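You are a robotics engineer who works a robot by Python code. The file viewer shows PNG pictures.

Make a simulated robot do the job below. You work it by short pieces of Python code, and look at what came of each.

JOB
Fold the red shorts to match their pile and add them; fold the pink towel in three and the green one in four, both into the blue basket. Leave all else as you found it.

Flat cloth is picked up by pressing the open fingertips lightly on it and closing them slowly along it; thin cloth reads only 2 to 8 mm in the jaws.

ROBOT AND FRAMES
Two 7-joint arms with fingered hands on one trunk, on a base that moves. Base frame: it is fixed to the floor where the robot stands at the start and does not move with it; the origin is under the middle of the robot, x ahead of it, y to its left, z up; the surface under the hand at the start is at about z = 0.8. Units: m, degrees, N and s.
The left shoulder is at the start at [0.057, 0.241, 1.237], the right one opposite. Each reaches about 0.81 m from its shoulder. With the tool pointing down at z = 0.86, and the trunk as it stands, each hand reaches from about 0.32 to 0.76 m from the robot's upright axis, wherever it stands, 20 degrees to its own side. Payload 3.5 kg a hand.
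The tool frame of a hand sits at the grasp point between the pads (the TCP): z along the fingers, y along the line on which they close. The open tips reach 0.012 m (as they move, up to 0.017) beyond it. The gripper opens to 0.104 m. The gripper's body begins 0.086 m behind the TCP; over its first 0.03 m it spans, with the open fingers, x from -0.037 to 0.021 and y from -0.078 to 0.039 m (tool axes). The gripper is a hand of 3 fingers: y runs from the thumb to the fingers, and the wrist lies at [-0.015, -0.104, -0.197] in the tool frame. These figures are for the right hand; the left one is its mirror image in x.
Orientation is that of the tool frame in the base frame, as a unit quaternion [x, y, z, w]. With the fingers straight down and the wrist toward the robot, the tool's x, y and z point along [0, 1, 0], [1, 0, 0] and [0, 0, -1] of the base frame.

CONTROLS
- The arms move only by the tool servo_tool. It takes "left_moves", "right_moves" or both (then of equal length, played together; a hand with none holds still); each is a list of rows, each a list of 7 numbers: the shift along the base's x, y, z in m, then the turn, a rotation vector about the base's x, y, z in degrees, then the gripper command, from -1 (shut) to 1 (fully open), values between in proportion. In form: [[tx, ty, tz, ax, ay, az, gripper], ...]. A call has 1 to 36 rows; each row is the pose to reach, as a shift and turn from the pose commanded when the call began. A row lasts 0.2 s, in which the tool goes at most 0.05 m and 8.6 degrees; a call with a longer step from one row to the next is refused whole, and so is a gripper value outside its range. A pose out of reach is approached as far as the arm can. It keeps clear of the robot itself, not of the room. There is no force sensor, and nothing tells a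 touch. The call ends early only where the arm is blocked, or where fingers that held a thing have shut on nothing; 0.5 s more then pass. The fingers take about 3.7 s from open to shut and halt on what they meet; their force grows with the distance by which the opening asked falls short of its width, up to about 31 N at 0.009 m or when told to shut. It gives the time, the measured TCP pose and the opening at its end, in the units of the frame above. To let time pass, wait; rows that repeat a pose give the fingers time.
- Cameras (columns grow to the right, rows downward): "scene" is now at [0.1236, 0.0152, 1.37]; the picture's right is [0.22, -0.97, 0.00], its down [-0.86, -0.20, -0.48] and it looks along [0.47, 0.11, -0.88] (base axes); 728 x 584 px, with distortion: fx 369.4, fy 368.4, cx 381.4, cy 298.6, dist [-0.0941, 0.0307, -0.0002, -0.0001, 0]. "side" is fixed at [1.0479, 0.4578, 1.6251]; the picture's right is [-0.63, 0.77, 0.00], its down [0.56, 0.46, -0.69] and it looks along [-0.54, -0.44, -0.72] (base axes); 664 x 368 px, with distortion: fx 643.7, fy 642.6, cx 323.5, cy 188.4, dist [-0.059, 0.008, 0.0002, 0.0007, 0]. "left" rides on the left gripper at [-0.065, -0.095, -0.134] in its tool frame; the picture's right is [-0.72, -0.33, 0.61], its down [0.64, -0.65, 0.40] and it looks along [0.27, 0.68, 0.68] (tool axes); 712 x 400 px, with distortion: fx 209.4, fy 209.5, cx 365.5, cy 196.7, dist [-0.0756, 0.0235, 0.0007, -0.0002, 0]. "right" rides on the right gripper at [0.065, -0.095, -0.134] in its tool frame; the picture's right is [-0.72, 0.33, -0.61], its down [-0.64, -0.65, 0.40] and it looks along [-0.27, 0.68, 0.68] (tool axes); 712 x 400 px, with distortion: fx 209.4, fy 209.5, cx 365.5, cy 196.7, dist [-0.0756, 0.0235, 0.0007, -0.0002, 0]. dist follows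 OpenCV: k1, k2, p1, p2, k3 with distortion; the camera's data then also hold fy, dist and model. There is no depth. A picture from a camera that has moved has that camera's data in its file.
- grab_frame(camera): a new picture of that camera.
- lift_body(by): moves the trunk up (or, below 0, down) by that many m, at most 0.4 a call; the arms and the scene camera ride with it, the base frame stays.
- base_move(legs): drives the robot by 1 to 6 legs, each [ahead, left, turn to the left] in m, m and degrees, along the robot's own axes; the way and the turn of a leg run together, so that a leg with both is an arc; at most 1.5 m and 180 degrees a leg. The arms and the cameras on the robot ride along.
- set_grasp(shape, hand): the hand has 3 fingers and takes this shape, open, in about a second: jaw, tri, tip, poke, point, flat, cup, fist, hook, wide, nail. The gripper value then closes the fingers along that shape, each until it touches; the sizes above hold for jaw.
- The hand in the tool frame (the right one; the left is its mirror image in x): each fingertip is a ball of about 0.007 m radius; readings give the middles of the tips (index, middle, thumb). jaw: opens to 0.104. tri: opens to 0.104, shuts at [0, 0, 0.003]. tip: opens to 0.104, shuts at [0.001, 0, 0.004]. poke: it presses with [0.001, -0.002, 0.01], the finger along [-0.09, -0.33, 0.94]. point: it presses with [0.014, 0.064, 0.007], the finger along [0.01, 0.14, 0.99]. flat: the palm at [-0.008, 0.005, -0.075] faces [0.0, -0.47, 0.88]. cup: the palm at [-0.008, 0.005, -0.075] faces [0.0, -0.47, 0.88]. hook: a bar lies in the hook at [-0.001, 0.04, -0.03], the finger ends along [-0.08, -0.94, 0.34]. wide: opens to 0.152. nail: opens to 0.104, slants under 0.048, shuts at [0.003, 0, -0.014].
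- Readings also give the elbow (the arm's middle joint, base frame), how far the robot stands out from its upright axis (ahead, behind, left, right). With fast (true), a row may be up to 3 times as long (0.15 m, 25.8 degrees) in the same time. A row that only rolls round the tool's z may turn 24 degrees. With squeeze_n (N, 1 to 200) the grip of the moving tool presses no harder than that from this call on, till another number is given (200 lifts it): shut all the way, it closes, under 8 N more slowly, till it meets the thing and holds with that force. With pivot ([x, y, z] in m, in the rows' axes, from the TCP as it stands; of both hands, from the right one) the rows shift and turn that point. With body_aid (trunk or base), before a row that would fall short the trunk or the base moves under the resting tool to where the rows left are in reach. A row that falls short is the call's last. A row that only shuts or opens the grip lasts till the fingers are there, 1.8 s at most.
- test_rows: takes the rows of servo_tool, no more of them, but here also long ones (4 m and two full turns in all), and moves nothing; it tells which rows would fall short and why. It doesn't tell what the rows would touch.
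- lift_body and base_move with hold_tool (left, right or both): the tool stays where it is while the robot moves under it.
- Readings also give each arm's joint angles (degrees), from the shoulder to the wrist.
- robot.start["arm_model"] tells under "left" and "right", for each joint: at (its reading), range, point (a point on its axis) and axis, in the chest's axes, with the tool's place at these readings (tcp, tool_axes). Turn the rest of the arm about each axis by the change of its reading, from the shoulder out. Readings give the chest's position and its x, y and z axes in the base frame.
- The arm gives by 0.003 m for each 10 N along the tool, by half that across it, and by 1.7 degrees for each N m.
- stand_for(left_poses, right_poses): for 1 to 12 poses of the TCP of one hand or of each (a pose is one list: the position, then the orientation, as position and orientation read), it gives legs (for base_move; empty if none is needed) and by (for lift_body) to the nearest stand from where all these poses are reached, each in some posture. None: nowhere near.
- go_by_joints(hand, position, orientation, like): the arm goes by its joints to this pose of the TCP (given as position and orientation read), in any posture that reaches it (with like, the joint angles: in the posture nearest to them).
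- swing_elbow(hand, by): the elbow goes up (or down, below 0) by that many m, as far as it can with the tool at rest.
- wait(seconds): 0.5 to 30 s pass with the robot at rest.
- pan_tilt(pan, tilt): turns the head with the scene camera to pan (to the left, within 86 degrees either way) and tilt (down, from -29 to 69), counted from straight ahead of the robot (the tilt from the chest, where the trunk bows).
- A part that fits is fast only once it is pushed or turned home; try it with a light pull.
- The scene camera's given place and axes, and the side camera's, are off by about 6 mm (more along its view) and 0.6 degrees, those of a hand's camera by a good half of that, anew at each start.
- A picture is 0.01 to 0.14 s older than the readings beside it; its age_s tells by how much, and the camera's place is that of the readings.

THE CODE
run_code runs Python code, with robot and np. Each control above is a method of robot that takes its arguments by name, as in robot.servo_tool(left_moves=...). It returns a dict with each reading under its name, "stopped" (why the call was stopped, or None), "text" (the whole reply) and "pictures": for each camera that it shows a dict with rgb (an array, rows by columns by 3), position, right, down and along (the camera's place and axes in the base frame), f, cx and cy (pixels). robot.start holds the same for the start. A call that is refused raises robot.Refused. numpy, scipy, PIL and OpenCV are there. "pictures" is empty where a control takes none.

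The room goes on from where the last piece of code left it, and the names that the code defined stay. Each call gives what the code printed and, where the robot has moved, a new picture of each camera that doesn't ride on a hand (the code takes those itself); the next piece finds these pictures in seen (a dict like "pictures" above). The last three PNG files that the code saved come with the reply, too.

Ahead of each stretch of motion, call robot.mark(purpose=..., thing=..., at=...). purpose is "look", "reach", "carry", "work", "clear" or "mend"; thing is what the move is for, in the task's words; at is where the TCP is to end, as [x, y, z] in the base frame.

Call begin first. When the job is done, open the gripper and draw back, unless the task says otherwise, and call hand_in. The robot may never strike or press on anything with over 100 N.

Request:
begin()

```text
The code runs in /workdir/runs/start0.
t: 0.0
left_position: [0.3866, 0.1362, 0.9699]
left_orientation: [0.706, 0.708, 0.0, 0.0]
left_width: 0.1037
left_shape: jaw
left_fingertips: [[-0.0061, 0.058, 0.0028], [0.0099, 0.0589, 0.0042], [-0.0006, -0.0579, 0.002]]
left_joint angles: [17.5, 4.7, -25.4, 140.3, -7.5, -115.1, 21.8]
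left_elbow: [0.143, 0.253, 0.947]
right_position: [0.4506, -0.1664, 0.9429]
right_orientation: [0.708, 0.706, 0.0, 0.0]
right_width: 0.1036
right_shape: jaw
right_fingertips: [[0.0062, 0.0577, 0.0027], [-0.0111, 0.0593, 0.0042], [-0.0002, -0.0591, 0.0019]]
right_joint angles: [24.2, 17.4, -24.5, 127.0, 7.4, -102.7, 30.6]
right_elbow: [0.173, -0.319, 0.969]
trunk travel left (down, up): [-0.333, 0.421]
robot x, y, heading: [0.0004, -0.0034, 0.1]
stands out: [0.53, 0.24, 0.32, 0.39]
chest position: [0.0369, 0.0, 1.2389]
chest axes: [[0.9947, 0.0, -0.1025], [0.0, 1.0, 0.0], [0.1025, 0.0, 0.9947]]
head pan, tilt: [12.9, 61.5]
at 0 s; pictures: scene, side
```

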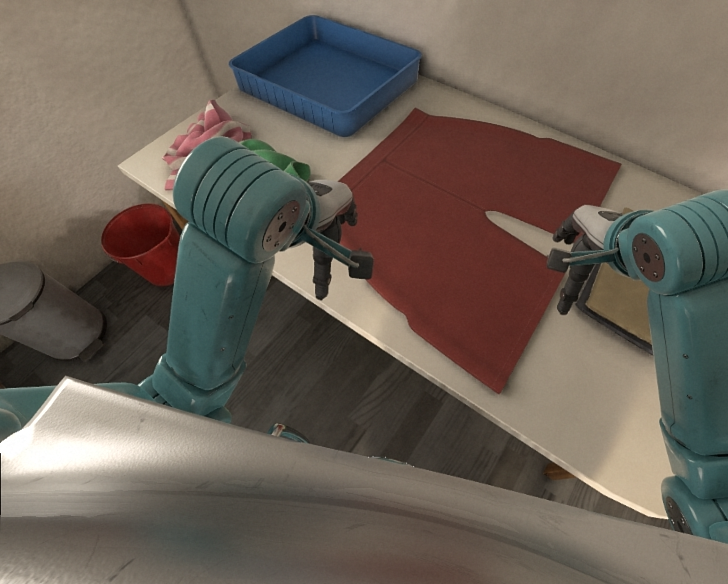

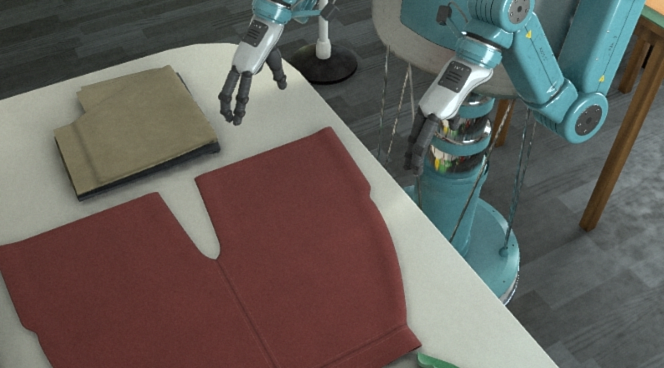

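```python
import cv2, json
from PIL import Image
print(robot.start.keys())
for k,v in robot.start['pictures'].items():
    print(k,{a:b for a,b in v.items() if a!='rgb'})
print(robot.start['arm_model'])
P0=robot.start['pictures']
def save(im,name,s=1,crop=None):
    if isinstance(im,dict): im=im['rgb']
    im=np.asarray(im)
    if crop is not None:
        x0,y0,x1,y1=crop; im=im[y0:y1,x0:x1]
    if s!=1: im=cv2.resize(im,None,fx=s,fy=s,interpolation=cv2.INTER_CUBIC)
    Image.fromarray(im).save(name)
save(P0['scene'],'a.png',2)
save(P0['side'],'b.png',2.2)
l=robot.grab_frame(camera='left'); r=robot.grab_frame(camera='right')
print(l.keys())
save(np.vstack([l['pictures']['left']['rgb'],r['pictures']['right']['rgb']]),'c.png',1.6)
```

```text
dict_keys(['stopped', 'text', 't', 'left_position', 'left_orientation', 'left_width', 'left_shape', 'left_fingertips', 'left_joint angles', 'left_elbow', 'right_position', 'right_orientation', 'right_width', 'right_shape', 'right_fingertips', 'right_joint angles', 'right_elbow', 'trunk travel left (down, up)', 'robot x, y, heading', 'stands out', 'chest position', 'chest axes', 'head pan, tilt', 'pictures', 'arm_model'])
scene {'position': array([0.1236, 0.0152, 1.37  ]), 'right': array([ 0.2238, -0.9746,  0.    ]), 'down': array([-0.8565, -0.1967, -0.4772]), 'along': array([ 0.4651,  0.1068, -0.8788]), 'f': 369.4, 'cx': 381.4, 'cy': 298.6, 'fy': 368.4, 'dist': array([-0.0941,  0.0307, -0.0002, -0.0001,  0.    ]), 'model': 'radial', 'age_s': 0.043}
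right {'position': array([ 0.3559, -0.1007,  1.0765]), 'right': array([ 0.3244, -0.7201,  0.6134]), 'down': array([-0.6548, -0.6389, -0.4039]), 'along': array([ 0.6826, -0.2706, -0.6788]), 'f': 209.4, 'cx': 365.5, 'cy': 196.7, 'fy': 209.5, 'dist': array([-0.0756,  0.0235,  0.0007, -0.0002,  0.    ]), 'model': 'radial', 'age_s': 0.025}
left {'position': array([0.2907, 0.0712, 1.1049]), 'right': array([-0.3265, -0.7198, -0.6125]), 'down': array([-0.6527,  0.6404, -0.4047]), 'along': array([ 0.6836,  0.2677, -0.679 ]), 'f': 209.4, 'cx': 365.5, 'cy': 196.7, 'fy': 209.5, 'dist': array([-0.0756,  0.0235,  0.0007, -0.0002,  0.    ]), 'model': 'radial', 'age_s': 0.023}
side {'position': array([1.0479, 0.4578, 1.6251]), 'right': array([-0.6328,  0.7743,  0.    ]), 'down': array([ 0.5578,  0.4559, -0.6936]), 'along': array([-0.537 , -0.4389, -0.7204]), 'f': 643.7, 'cx': 323.5, 'cy': 188.4, 'fy': 642.6, 'dist': array([-0.059 ,  0.008 ,  0.0002,  0.0007,  0.    ]), 'model': 'radial', 'age_s': 0.09}
{'left': {'at': [17.48, 4.67, -25.41, 140.26, -7.48, -115.11, 21.83], 'range': [[-66.0, 170.0], [-23.0, 147.0], [-147.0, 147.0], [2.0, 144.0], [-164.0, 164.0], [-115.0, 115.0], [-172.0, 172.0]], 'point': [[0.02, 0.1735, 0.0], [0.02, 0.2405, 0.0], [0.0471, 0.2479, -0.086], [0.1354, 0.2528, -0.2799], [0.1893, 0.2149, -0.2134], [0.2512, 0.1513, -0.0462], [0.2887, 0.1513, -0.0865]], 'axis': [[0.0, -1.0, 0.0], [0.9538, 0.0, 0.3004], [-0.2994, -0.0815, 0.9506], [-0.3871, -0.9003, -0.1991], [-0.3272, 0.336, -0.8832], [-0.2716, -0.9286, -0.2527], [-0.6807, -0.0003, 0.7326]], 'slides': [False, False, False, False, False, False, False], 'tcp': [0.3754, 0.1362, -0.2317], 'tool_axes': [[-0.0008, 1.0, -0.0004], [0.9947, 0.0009, 0.1027], [0.1027, -0.0003, -0.9947]]}, 'right': {'at': [24.25, 17.4, -24.47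, 127.03, 7.36, -102.65, 30.62], 'range': [[-66.0, 170.0], [-23.0, 147.0], [-147.0, 147.0], [2.0, 144.0], [-164.0, 164.0], [-115.0, 115.0], [-172.0, 172.0]], 'point': [[0.02, -0.1735, 0.0], [0.02, -0.2405, 0.0], [0.0555, -0.2676, -0.0787], [0.1635, -0.3194, -0.2549], [0.2293, -0.2752, -0.2051], [0.3177, -0.1814, -0.0665], [0.3552, -0.1814, -0.1068]], 'axis': [[0.0, -1.0, 0.0], [-0.9118, 0.0, -0.4107], [0.3919, -0.2991, -0.8701], [0.2659, -0.8685, 0.4183], [0.4671, 0.4957, 0.7322], [0.3717, -0.8614, 0.346], [0.6805, -0.0006, -0.7327]], 'slides': [False, False, False, False, False, False, False], 'tcp': [0.4419, -0.1664, -0.252], 'tool_axes': [[0.0017, 1.0, 0.0007], [0.9947, -0.0018, 0.1025], [0.1025, 0.0005, -0.9947]]}}
dict_keys(['stopped', 'text', 'taken', 'pictures'])
at 0 s; pictures: a.png, b.png, c.png
```

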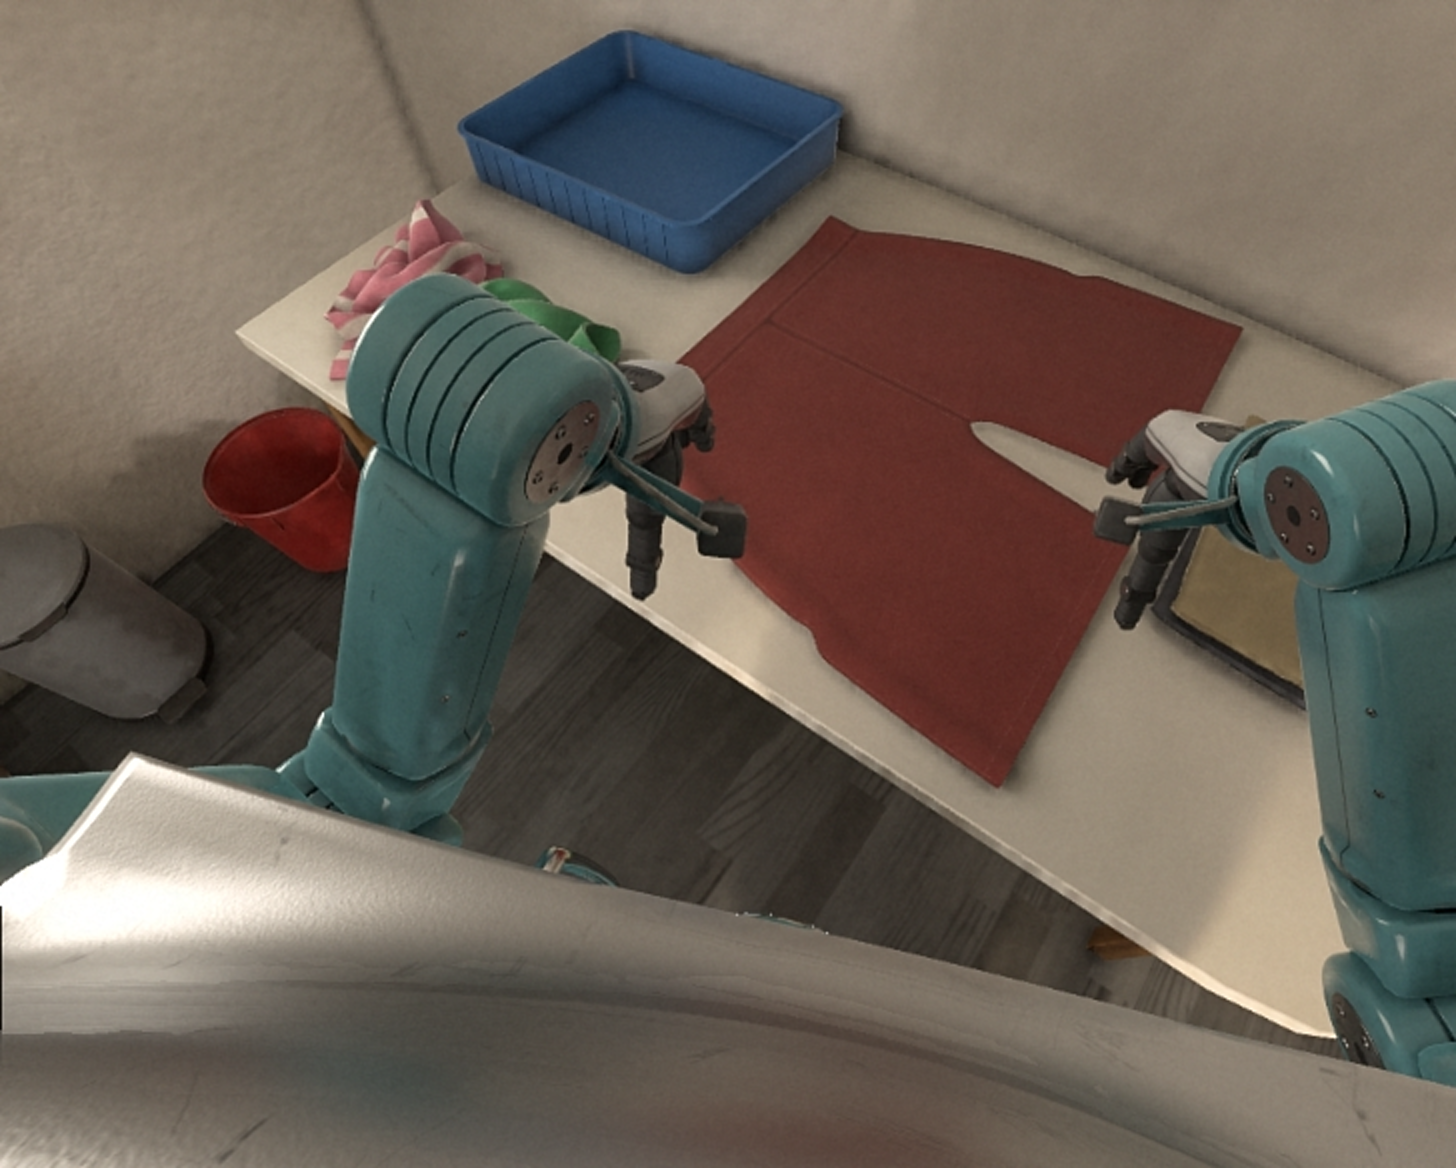

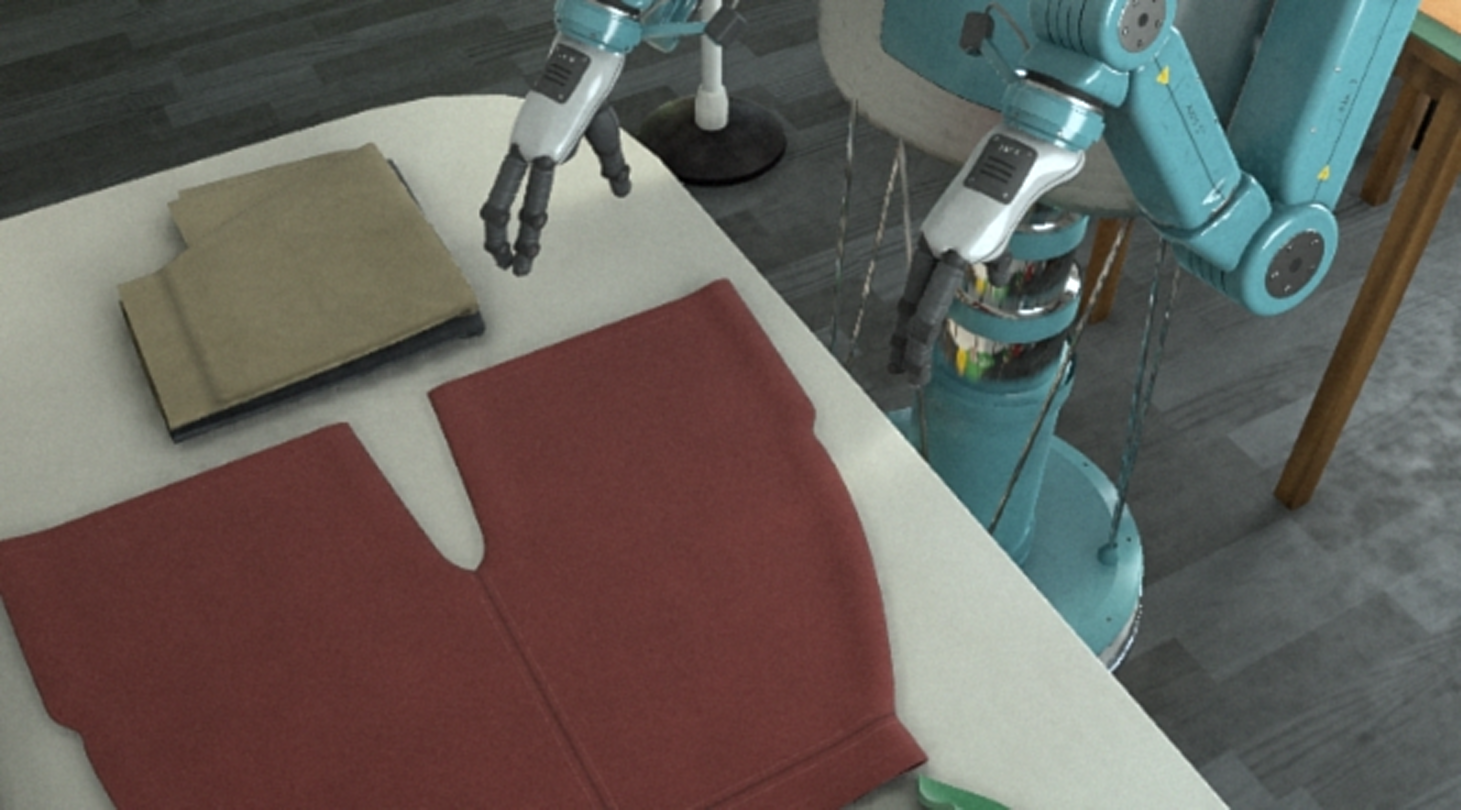

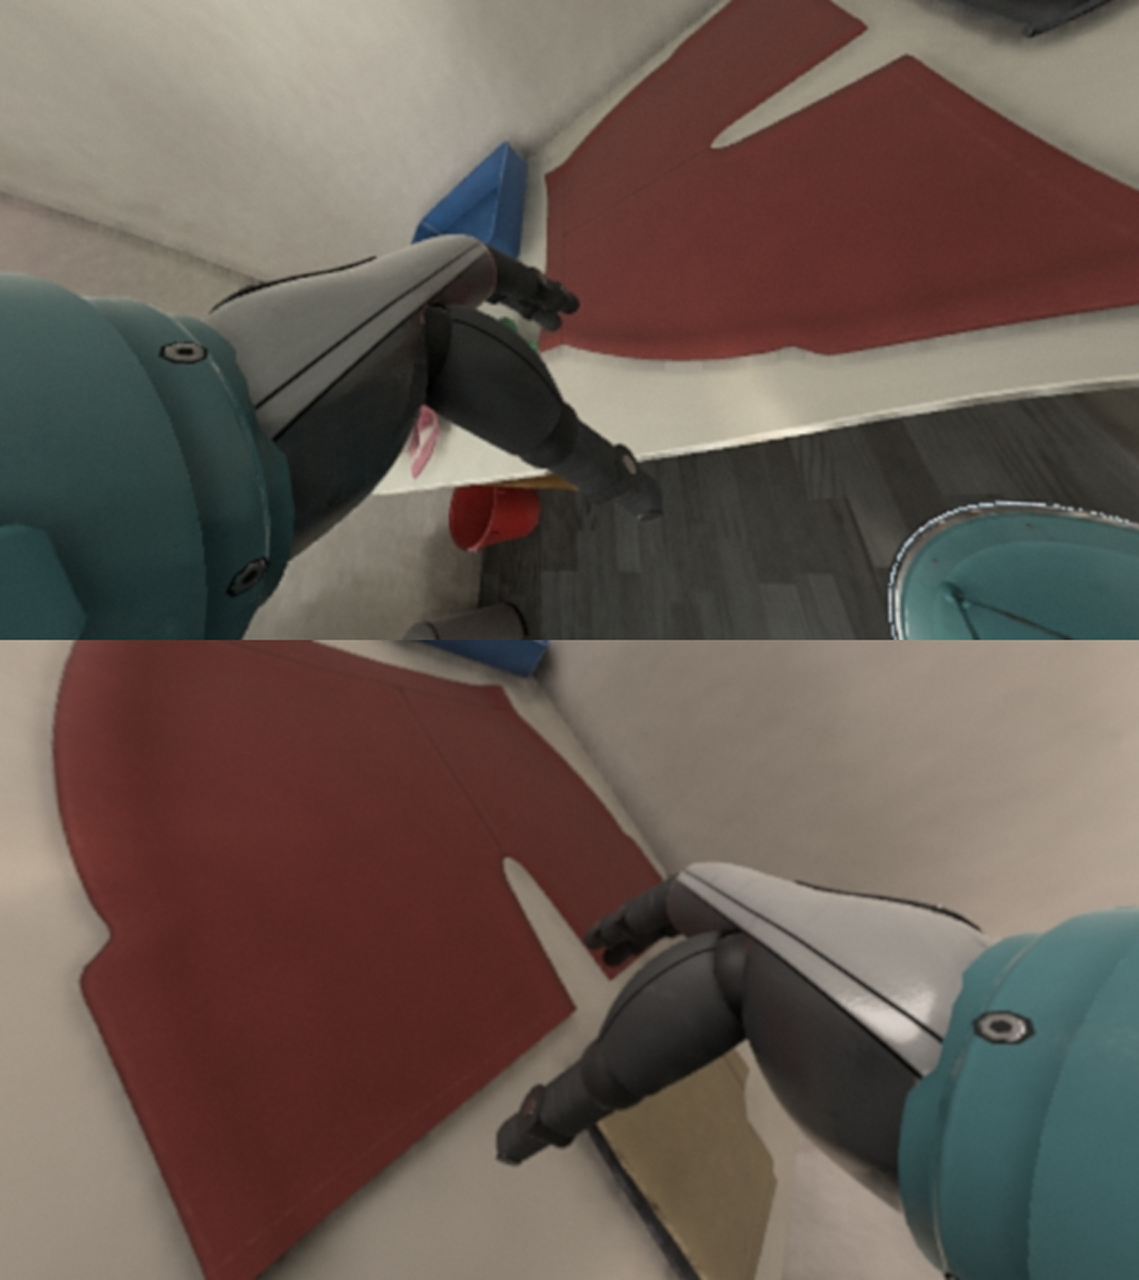

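```python
from scipy.spatial.transform import Rotation as Rot
def camK(c): return np.array([[c['f'],0,c['cx']],[0,c.get('fy',c['f']),c['cy']],[0,0,1.]])
def camR(c): return np.array([c['right'],c['down'],c['along']],float)
def ray(c,u,v):
    p=cv2.undistortPointsIter(np.array([[[u,v]]],float),camK(c),np.array(c['dist'],float),None,None,(3,50,1e-9))[0,0]
    d=camR(c).T@np.array([p[0],p[1],1]); return np.array(c['position'],float),d/np.linalg.norm(d)
def onz(c,u,v,z=0.8):
    o,d=ray(c,u,v); return o+d*(z-o[2])/d[2]
def proj(c,X):
    X=np.asarray(X,float); q=(X-np.array(c['position']))@camR(c).T
    x=q[...,0]/q[...,2]; y=q[...,1]/q[...,2]; k1,k2,p1,p2,k3=c['dist']; r2=x*x+y*y
    f=1+k1*r2+k2*r2**2+k3*r2**3
    xd=x*f+2*p1*x*y+p2*(r2+2*x*x); yd=y*f+p1*(r2+2*y*y)+2*p2*x*y
    u=c['f']*xd+c['cx']; v=c.get('fy',c['f'])*yd+c['cy']
    u=np.where(q[...,2]>0.01,u,-1e4)
    return np.stack([u,v],-1)
def tri(*obs):
    A=np.zeros((3,3)); b=np.zeros(3); rs=[]
    for c,u,v in obs:
        o,d=ray(c,u,v); M=np.eye(3)-np.outer(d,d); A+=M; b+=M@o; rs.append((o,M))
    X=np.linalg.solve(A,b); return X,[np.linalg.norm(M@(X-o)) for o,M in rs]
def top(c,x0=0.1,x1=1.1,y0=-0.7,y1=1.0,z=0.8,res=0.0012,grid=0.1,gain=1.0):
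    xs=np.arange(x1,x0,-res); ys=np.arange(y1,y0,-res)
    Y,X=np.meshgrid(ys,xs); uv=proj(c,np.stack([X,Y,np.full_like(X,z)],-1)).astype(np.float32)
    im=cv2.remap(c['rgb'],uv[...,0],uv[...,1],cv2.INTER_CUBIC)
    im=np.clip(im.astype(float)*gain,0,255).astype(np.uint8)
    if grid:
        ov=im.copy()
        for x in np.arange(np.ceil(x0/grid-1e-6)*grid,x1,grid):
            r=int(round((x1-x)/res)); cv2.line(ov,(0,r),(im.shape[1],r),(255,255,0),1)
        for y in np.arange(np.ceil(y0/grid-1e-6)*grid,y1,grid):
            r=int(round((y1-y)/res)); cv2.line(ov,(r,0),(r,im.shape[0]),(255,255,0),1)
        im=cv2.addWeighted(ov,0.3,im,0.7,0)
        for x in np.arange(np.ceil(x0/grid-1e-6)*grid,x1,grid):
            r=int(round((x1-x)/res)); cv2.putText(im,'%.2f'%x,(2,r-2),0,0.42,(0,255,255),1)
        for y in np.arange(np.ceil(y0/grid-1e-6)*grid,y1,grid):
            r=int(round((y1-y)/res)); cv2.putText(im,'%.2f'%y,(r+2,12),0,0.42,(0,255,255),1)
    return im
S,D=P0['scene'],P0['side']
save(top(S,gain=1.3),'a.png'); save(top(D,y1=0.5),'b.png')
save(np.clip(D['rgb']*1.4,0,255).astype(np.uint8),'c.png',7,(40,50,240,215))
for n,s,d in [('hem near outer',(1002,786),(727,279)),('crotch',(972,425),(477,570)),('hem far out',(1243,327),(-2,541))]:
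    print(n,tri((S,(s[0]-.5)/2,(s[1]-.5)/2),(D,(d[0]-.6)/2.2,(d[1]-.6)/2.2)))
```

```text
hem near outer (array([ 0.30131924, -0.13412091,  0.80817716]), [np.float64(0.0013251907690299872), np.float64(0.0013251907690300213)])
crotch (array([ 0.66575828, -0.07717721,  0.8029264 ]), [np.float64(0.0004675132483756632), np.float64(0.00046751324837559675)])
hem far out (array([ 0.88004569, -0.36784911,  0.81366267]), [np.float64(0.0015584724627130686), np.float64(0.0015584724627131382)])
at 0 s; pictures: a.png, b.png, c.png
```

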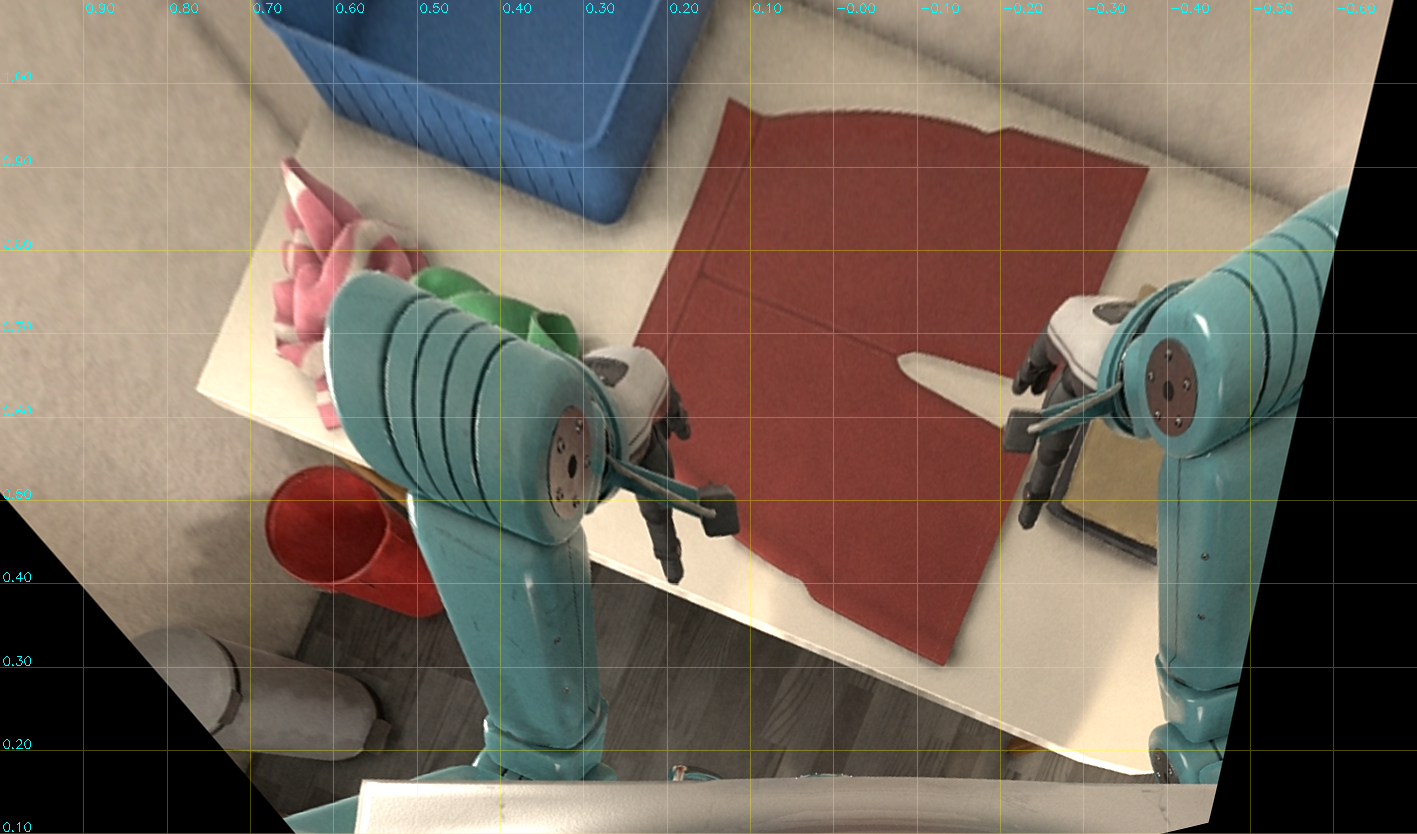

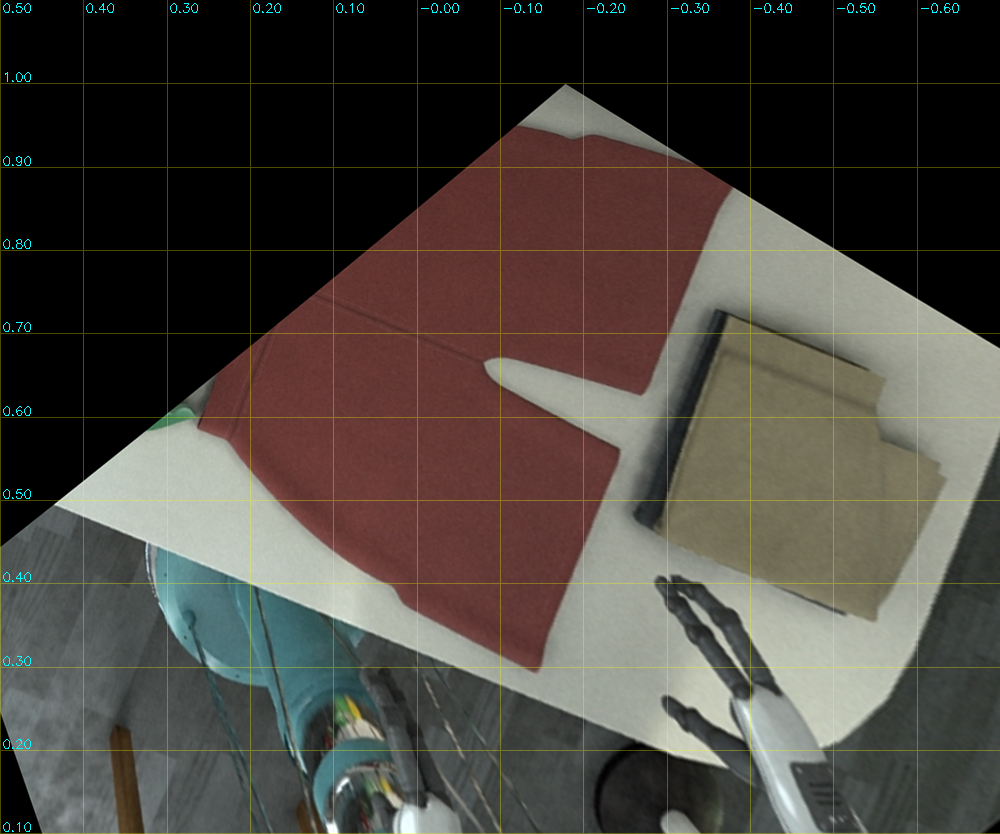

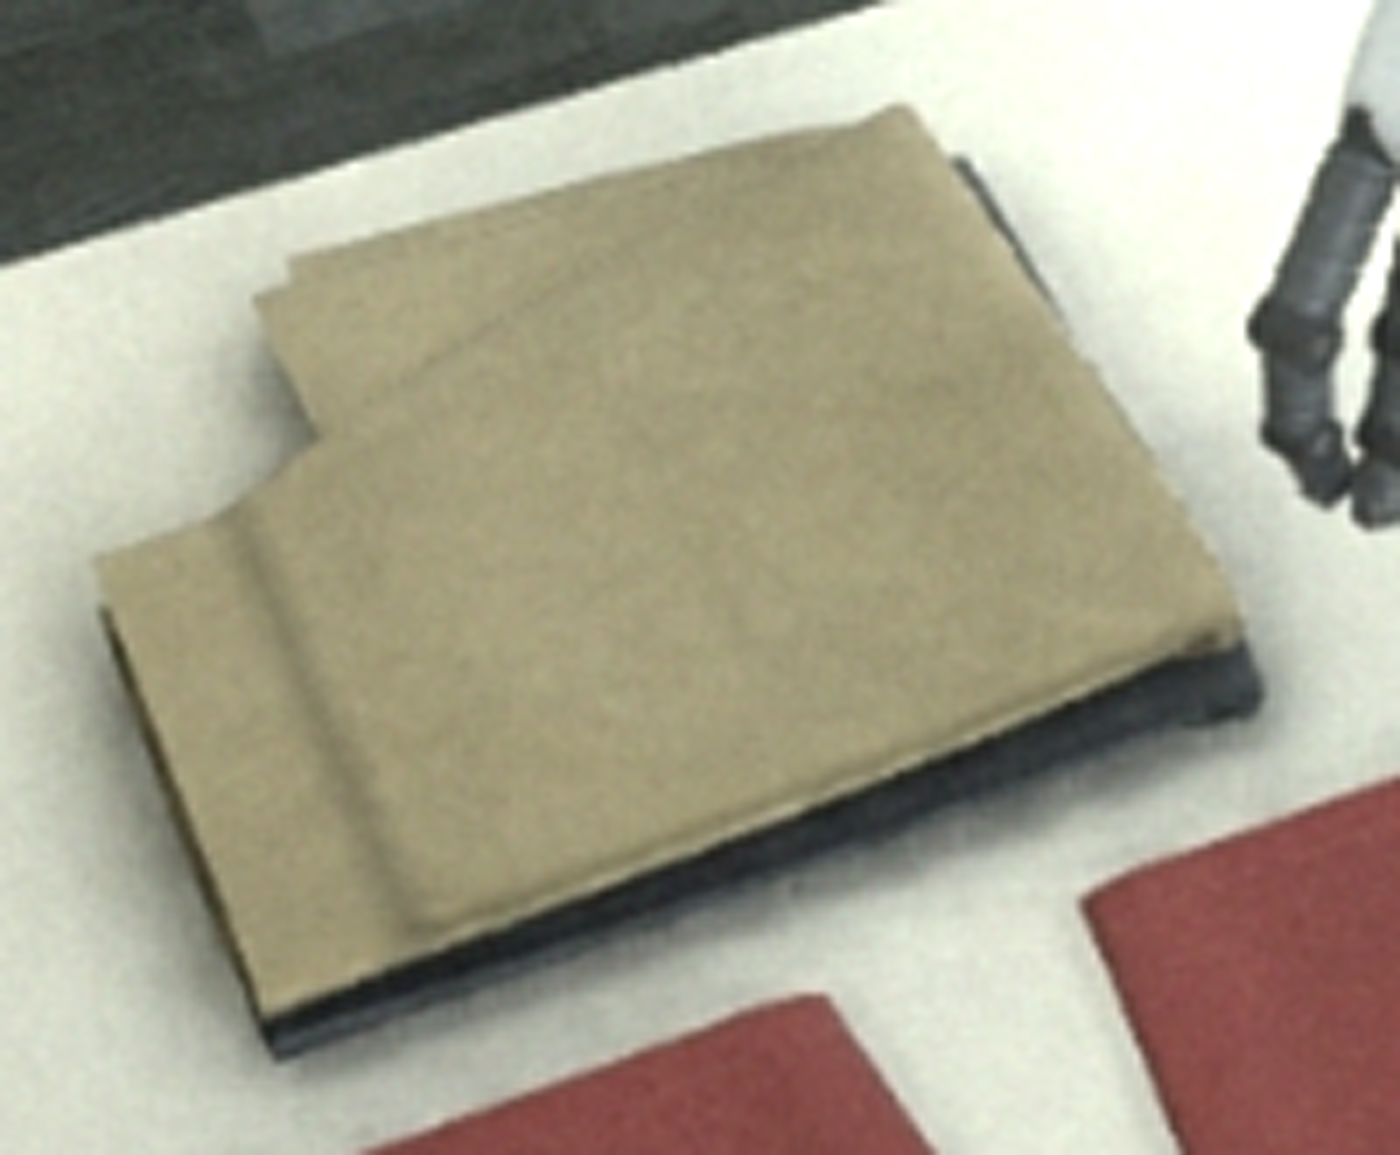

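```python
A=np.radians(-22.2)
U=np.array([np.cos(A),np.sin(A),0]); V=np.array([-np.sin(A),np.cos(A),0]); Z=np.array([0,0,1.])
TB=np.stack([U,V,Z],1)  # table->base
def B(p): return TB@np.asarray(p,float)
def T(p): return TB.T@np.asarray(p,float)
def topt(c,u0=0.2,u1=1.1,v0=-0.55,v1=1.05,z=0.803,res=0.0012,grid=0.1,gain=1.2):
    c2=dict(c); 
    for k in ['position','right','down','along']: c2[k]=T(c[k])
    return top(c2,u0,u1,v0,v1,z,res,grid,gain)
def ont(c,u,v,z=0.803): return T(onz(c,u,v,z))
R0=np.array([[0,1,0],[1,0,0],[0,0,-1.]]).T
def ori(yaw=0,lean=0,roll=0):
    # yaw about z in table frame (0: fingers side far), lean>0: finger direction tips toward tool +y; roll about the closing line
    return Rot.from_matrix(TB)*Rot.from_euler('z',yaw,degrees=True)*Rot.from_euler('y',-lean,degrees=True)*Rot.from_euler('x',roll,degrees=True)*Rot.from_matrix(R0)
def pose(p,*a,**k): return list(map(float,B(p)))+list(map(float,ori(*a,**k).as_quat()))
print(T(ori(0,20).apply([0,0,1])))
save(topt(S),'a.png'); save(topt(D,v1=0.6,z=0.803),'b.png')
for lean in [0,15,30]:
  for uu in [0.75,0.85,0.94]:
    r=robot.stand_for(left_poses=[pose([uu-0.1,0.44,0.81],0,lean)],right_poses=[pose([uu,0.01,0.81],0,lean)])
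    print(lean,uu,r['text'])
print(r)
```

```text
[ 3.42020143e-01  9.79600639e-18 -9.39692621e-01]
0 0.75 legs: [[0.15, 0.0, 0.0]]
by: -0.1
0 0.85 legs: [[0.225, 0.075, 0.0], [0.0, 0.0, -15.0]]
by: -0.1
0 0.94 legs: [[0.3, 0.225, 0.0], [0.0, 0.0, -15.0]]
by: -0.1
15 0.75 legs: []
by: -0.3
15 0.85 legs: [[0.225, 0.075, 0.0]]
by: -0.1
15 0.94 legs: [[0.225, 0.075, 0.0]]
by: -0.1
30 0.75 legs: []
by: -0.3
30 0.85 legs: [[0.225, 0.075, 0.0]]
by: -0.1
30 0.94 legs: [[0.225, 0.075, 0.0], [0.0, 0.0, -15.0]]
by: -0.1
{'stopped': None, 'text': 'legs: [[0.225, 0.075, 0.0], [0.0, 0.0, -15.0]]\nby: -0.1', 'legs': [[0.225, 0.075, 0.0], [0.0, 0.0, -15.0]], 'by': -0.1, 'pictures': {}}
at 0 s; pictures: scene, side, a.png, b.png
```

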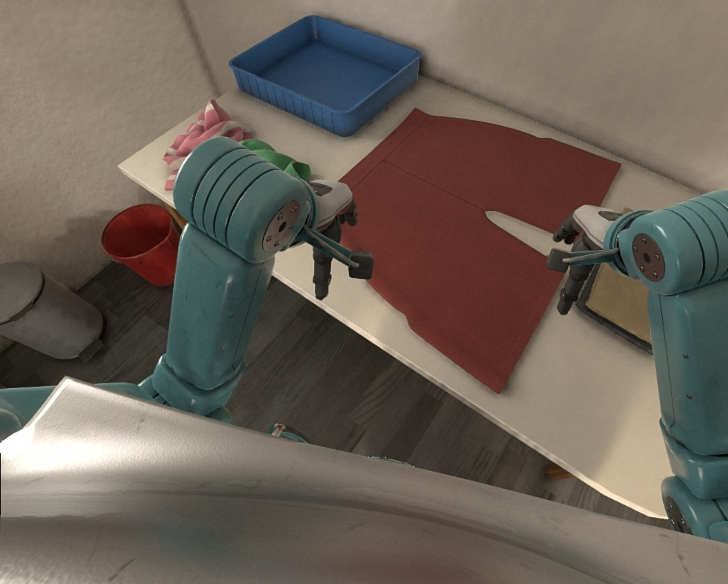

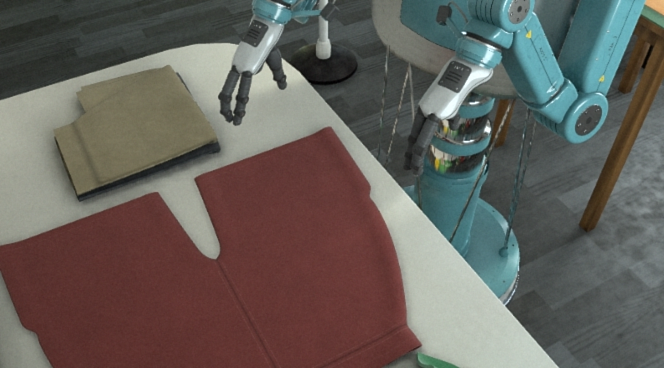

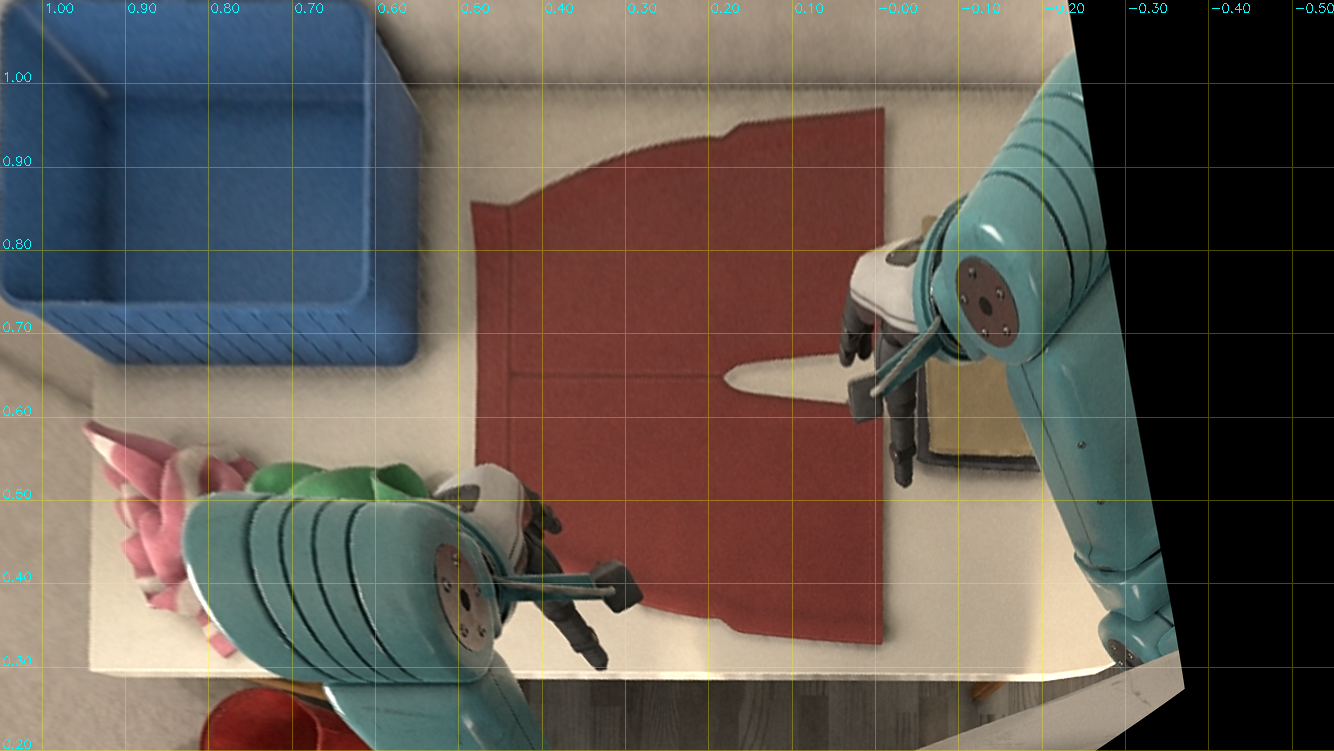

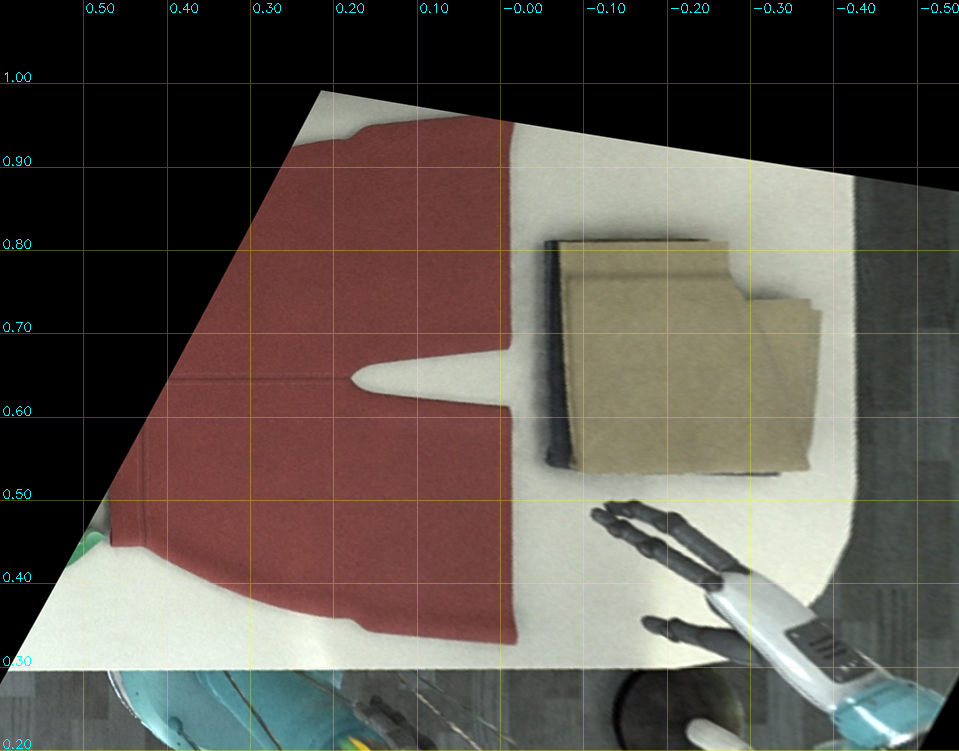

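```python
for n,c,p,s,z in [('other table leg',D,(1295,503),2.2,0),('leg2',D,(1095,318),2.2,0),('leg3',D,(1375,203),2.2,0),('othertable corner',D,(1410,30),2.2,0.75),('lamp',D,(715,140),2.2,0.02),('bin pedal',S,(185,705),2,0.02),('bin',S,(120,715),2,0),('bin',S,(205,640),2,0),('bucket',S,(325,570),2,0),('wall',S,(150,580),2,0),('wall2',S,(225,530),2,0),('wall3',S,(10,695),2,0)]:
    X=onz(c,p[0]/s,p[1]/s,z); print(n,X.round(3),T(X).round(3))
im=cv2.resize(D['rgb'],None,fx=2.2,fy=2.2,interpolation=cv2.INTER_CUBIC)
def drawcirc(im,c,s,r,z,col,cen=(0,0)):
    t=np.linspace(0,2*np.pi,80); X=np.stack([cen[0]+r*np.cos(t),cen[1]+r*np.sin(t),np.full_like(t,z)],1)
    cv2.polylines(im,[((proj(c,X)+.5)*s).astype(np.int32)],True,col,1)
drawcirc(im,D,2.2,0.24,0.1,(255,0,0)); drawcirc(im,D,2.2,0.24,0.25,(255,128,0)); drawcirc(im,D,2.2,0.06,0.8,(255,255,0)); drawcirc(im,D,2.2,0.15,0.8,(255,255,0)); drawcirc(im,D,2.2,0.15,0.95,(0,255,0))
save(im,'a.png',1.6,(750,0,1460,750))
```

```text
other table leg [-0.579  0.27   0.   ] [-0.638  0.032  0.   ]
leg2 [-0.757 -0.17   0.   ] [-0.637 -0.443  0.   ]
leg3 [-1.388  0.087  0.   ] [-1.317 -0.444  0.   ]
othertable corner [-0.624  0.165  0.75 ] [-0.64  -0.083  0.75 ]
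lamp [-0.726 -0.984  0.02 ] [-0.3   -1.185  0.02 ]
bin pedal [0.334 1.262 0.02 ] [-0.167  1.294  0.02 ]
bin [0.284 1.406 0.   ] [-0.268  1.409  0.   ]
bin [0.479 1.323 0.   ] [-0.057  1.406  0.   ]
bucket [0.698 1.146 0.   ] [0.213 1.324 0.   ]
wall [0.582 1.542 0.   ] [-0.044  1.647  0.   ]
wall2 [0.742 1.442 0.   ] [0.142 1.616 0.   ]
wall3 [0.265 1.672 0.   ] [-0.386  1.648  0.   ]
at 0 s; pictures: a.png
```

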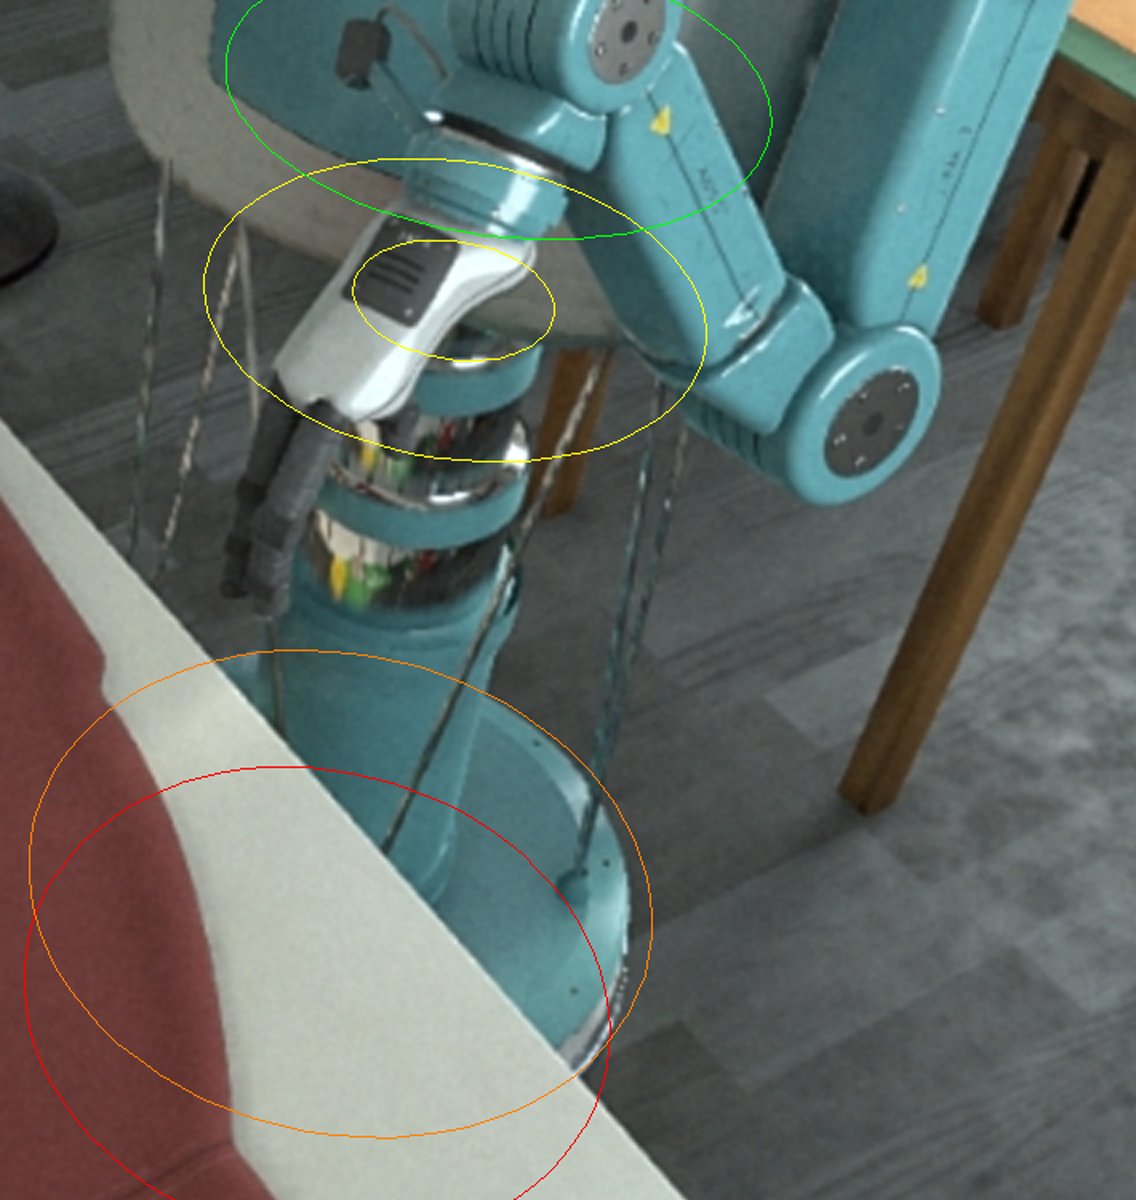

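```python
from scipy.interpolate import PchipInterpolator
from scipy.spatial.transform import Slerp
last=robot.start
CMD={}
def sync(r,hands=('left','right')):
    for h in hands:
        g=CMD[h][2] if h in CMD else 1.0
        CMD[h]=[T(r[h+'_position']),Rot.from_quat(r[h+'_orientation']),g]
sync(last)
def basepose(r=None):
    r=r or last; x,y,h=r['robot x, y, heading']; p=T([x,y,0]); return np.array([p[0],p[1],h-np.degrees(A)])
def show(r):
    print('t',r['t'],'stopped',r['stopped'],'base',basepose(r).round(3),'chest',T(r['chest position']).round(3))
    for h in ('left','right'):
        print(' ',h,T(r[h+'_position']).round(4),'w',r[h+'_width'],'q',r[h+'_joint angles'],'elb',T(r[h+'_elbow']).round(2))
def leg(p0,p1):
    th=np.radians(p1[2]-p0[2]); h=np.radians(p0[2]); d=np.array(p1[:2])-np.array(p0[:2])
    d=np.array([[np.cos(h),np.sin(h)],[-np.sin(h),np.cos(h)]])@d
    M=np.eye(2) if abs(th)<1e-6 else np.array([[np.sin(th),-(1-np.cos(th))],[1-np.cos(th),np.sin(th)]])/th
    a=np.linalg.solve(M,d); return [float(a[0]),float(a[1]),float(np.degrees(th))]
def drive(*ps,hold=None):
    global last
    p=basepose(); legs=[]
    for q in ps: legs.append(leg(p,q)); p=q
    kw={'hold_tool':hold} if hold else {}
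    last=robot.base_move(legs=legs,**kw); sync(last); show(last); return last
def gw(w): return float(np.clip(2*w/0.104-1,-1,1))
def mark(purpose,thing,p): robot.mark(purpose=purpose,thing=thing,at=[float(x) for x in B(p)])
def grab(c): return robot.grab_frame(camera=c)['pictures'][c]
def ahead(h,goal):
    b=basepose(); p=CMD[h][0]; th=np.radians(goal[2]-b[2]); d=p[:2]-b[:2]
    return np.r_[np.array(goal[:2])+np.array([[np.cos(th),-np.sin(th)],[np.sin(th),np.cos(th)]])@d,p[2]]
goal=(-0.17,0.23,0)
mark('reach','red shorts',ahead('right',goal))
r=drive(goal); print(r['text'])
last=robot.pan_tilt(pan=0,tilt=42)
S1=grab('scene')
save(S1,'a.png',2); save(topt(S1),'b.png')
```

```text
t 2.2 stopped None base [-0.17   0.233 -0.4  ] chest [-0.134  0.233  1.239]
  left [0.2169 0.3663 0.97  ] w 0.1037 q [17.5, 4.7, -25.4, 140.3, -7.5, -115.1, 21.8] elb [-0.03  0.48  0.95]
  right [0.2788 0.0632 0.9431] w 0.1037 q [24.2, 17.4, -24.5, 127.0, 7.4, -102.7, 30.6] elb [ 0.   -0.09  0.97]
t: 2.2
left_position: [0.3392, 0.2572, 0.97]
left_orientation: [0.832, 0.555, 0.0, 0.0]
left_width: 0.1037
left_shape: jaw
left_fingertips: [[-0.0061, 0.058, 0.0028], [0.0099, 0.0589, 0.0042], [-0.0006, -0.0579, 0.002]]
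left_joint angles: [17.5, 4.7, -25.4, 140.3, -7.5, -115.1, 21.8]
left_elbow: [0.159, 0.4579, 0.947]
right_position: [0.282, -0.0468, 0.9431]
right_orientation: [0.832, 0.554, 0.0, 0.0]
right_width: 0.1037
right_shape: jaw
right_fingertips: [[0.0062, 0.0577, 0.0027], [-0.0111, 0.0593, 0.0042], [-0.0002, -0.0591, 0.0019]]
right_joint angles: [24.2, 17.4, -24.5, 127.0, 7.4, -102.7, 30.6]
right_elbow: [-0.033, -0.082, 0.969]
trunk travel left (down, up): [-0.333, 0.421]
robot x, y, heading: [-0.0691, 0.28, -22.6]
stands out: [0.53, 0.24, 0.32, 0.38]
chest position: [-0.0359, 0.266, 1.2389]
chest axes: [[0.9183, -0.3824, -0.1023], [0.3844, 0.9232, -0.0004], [0.0946, -0.039, 0.9948]]
head pan, tilt: [12.9, 61.5]
at 3 s; pictures: scene, side, a.png, b.png
```

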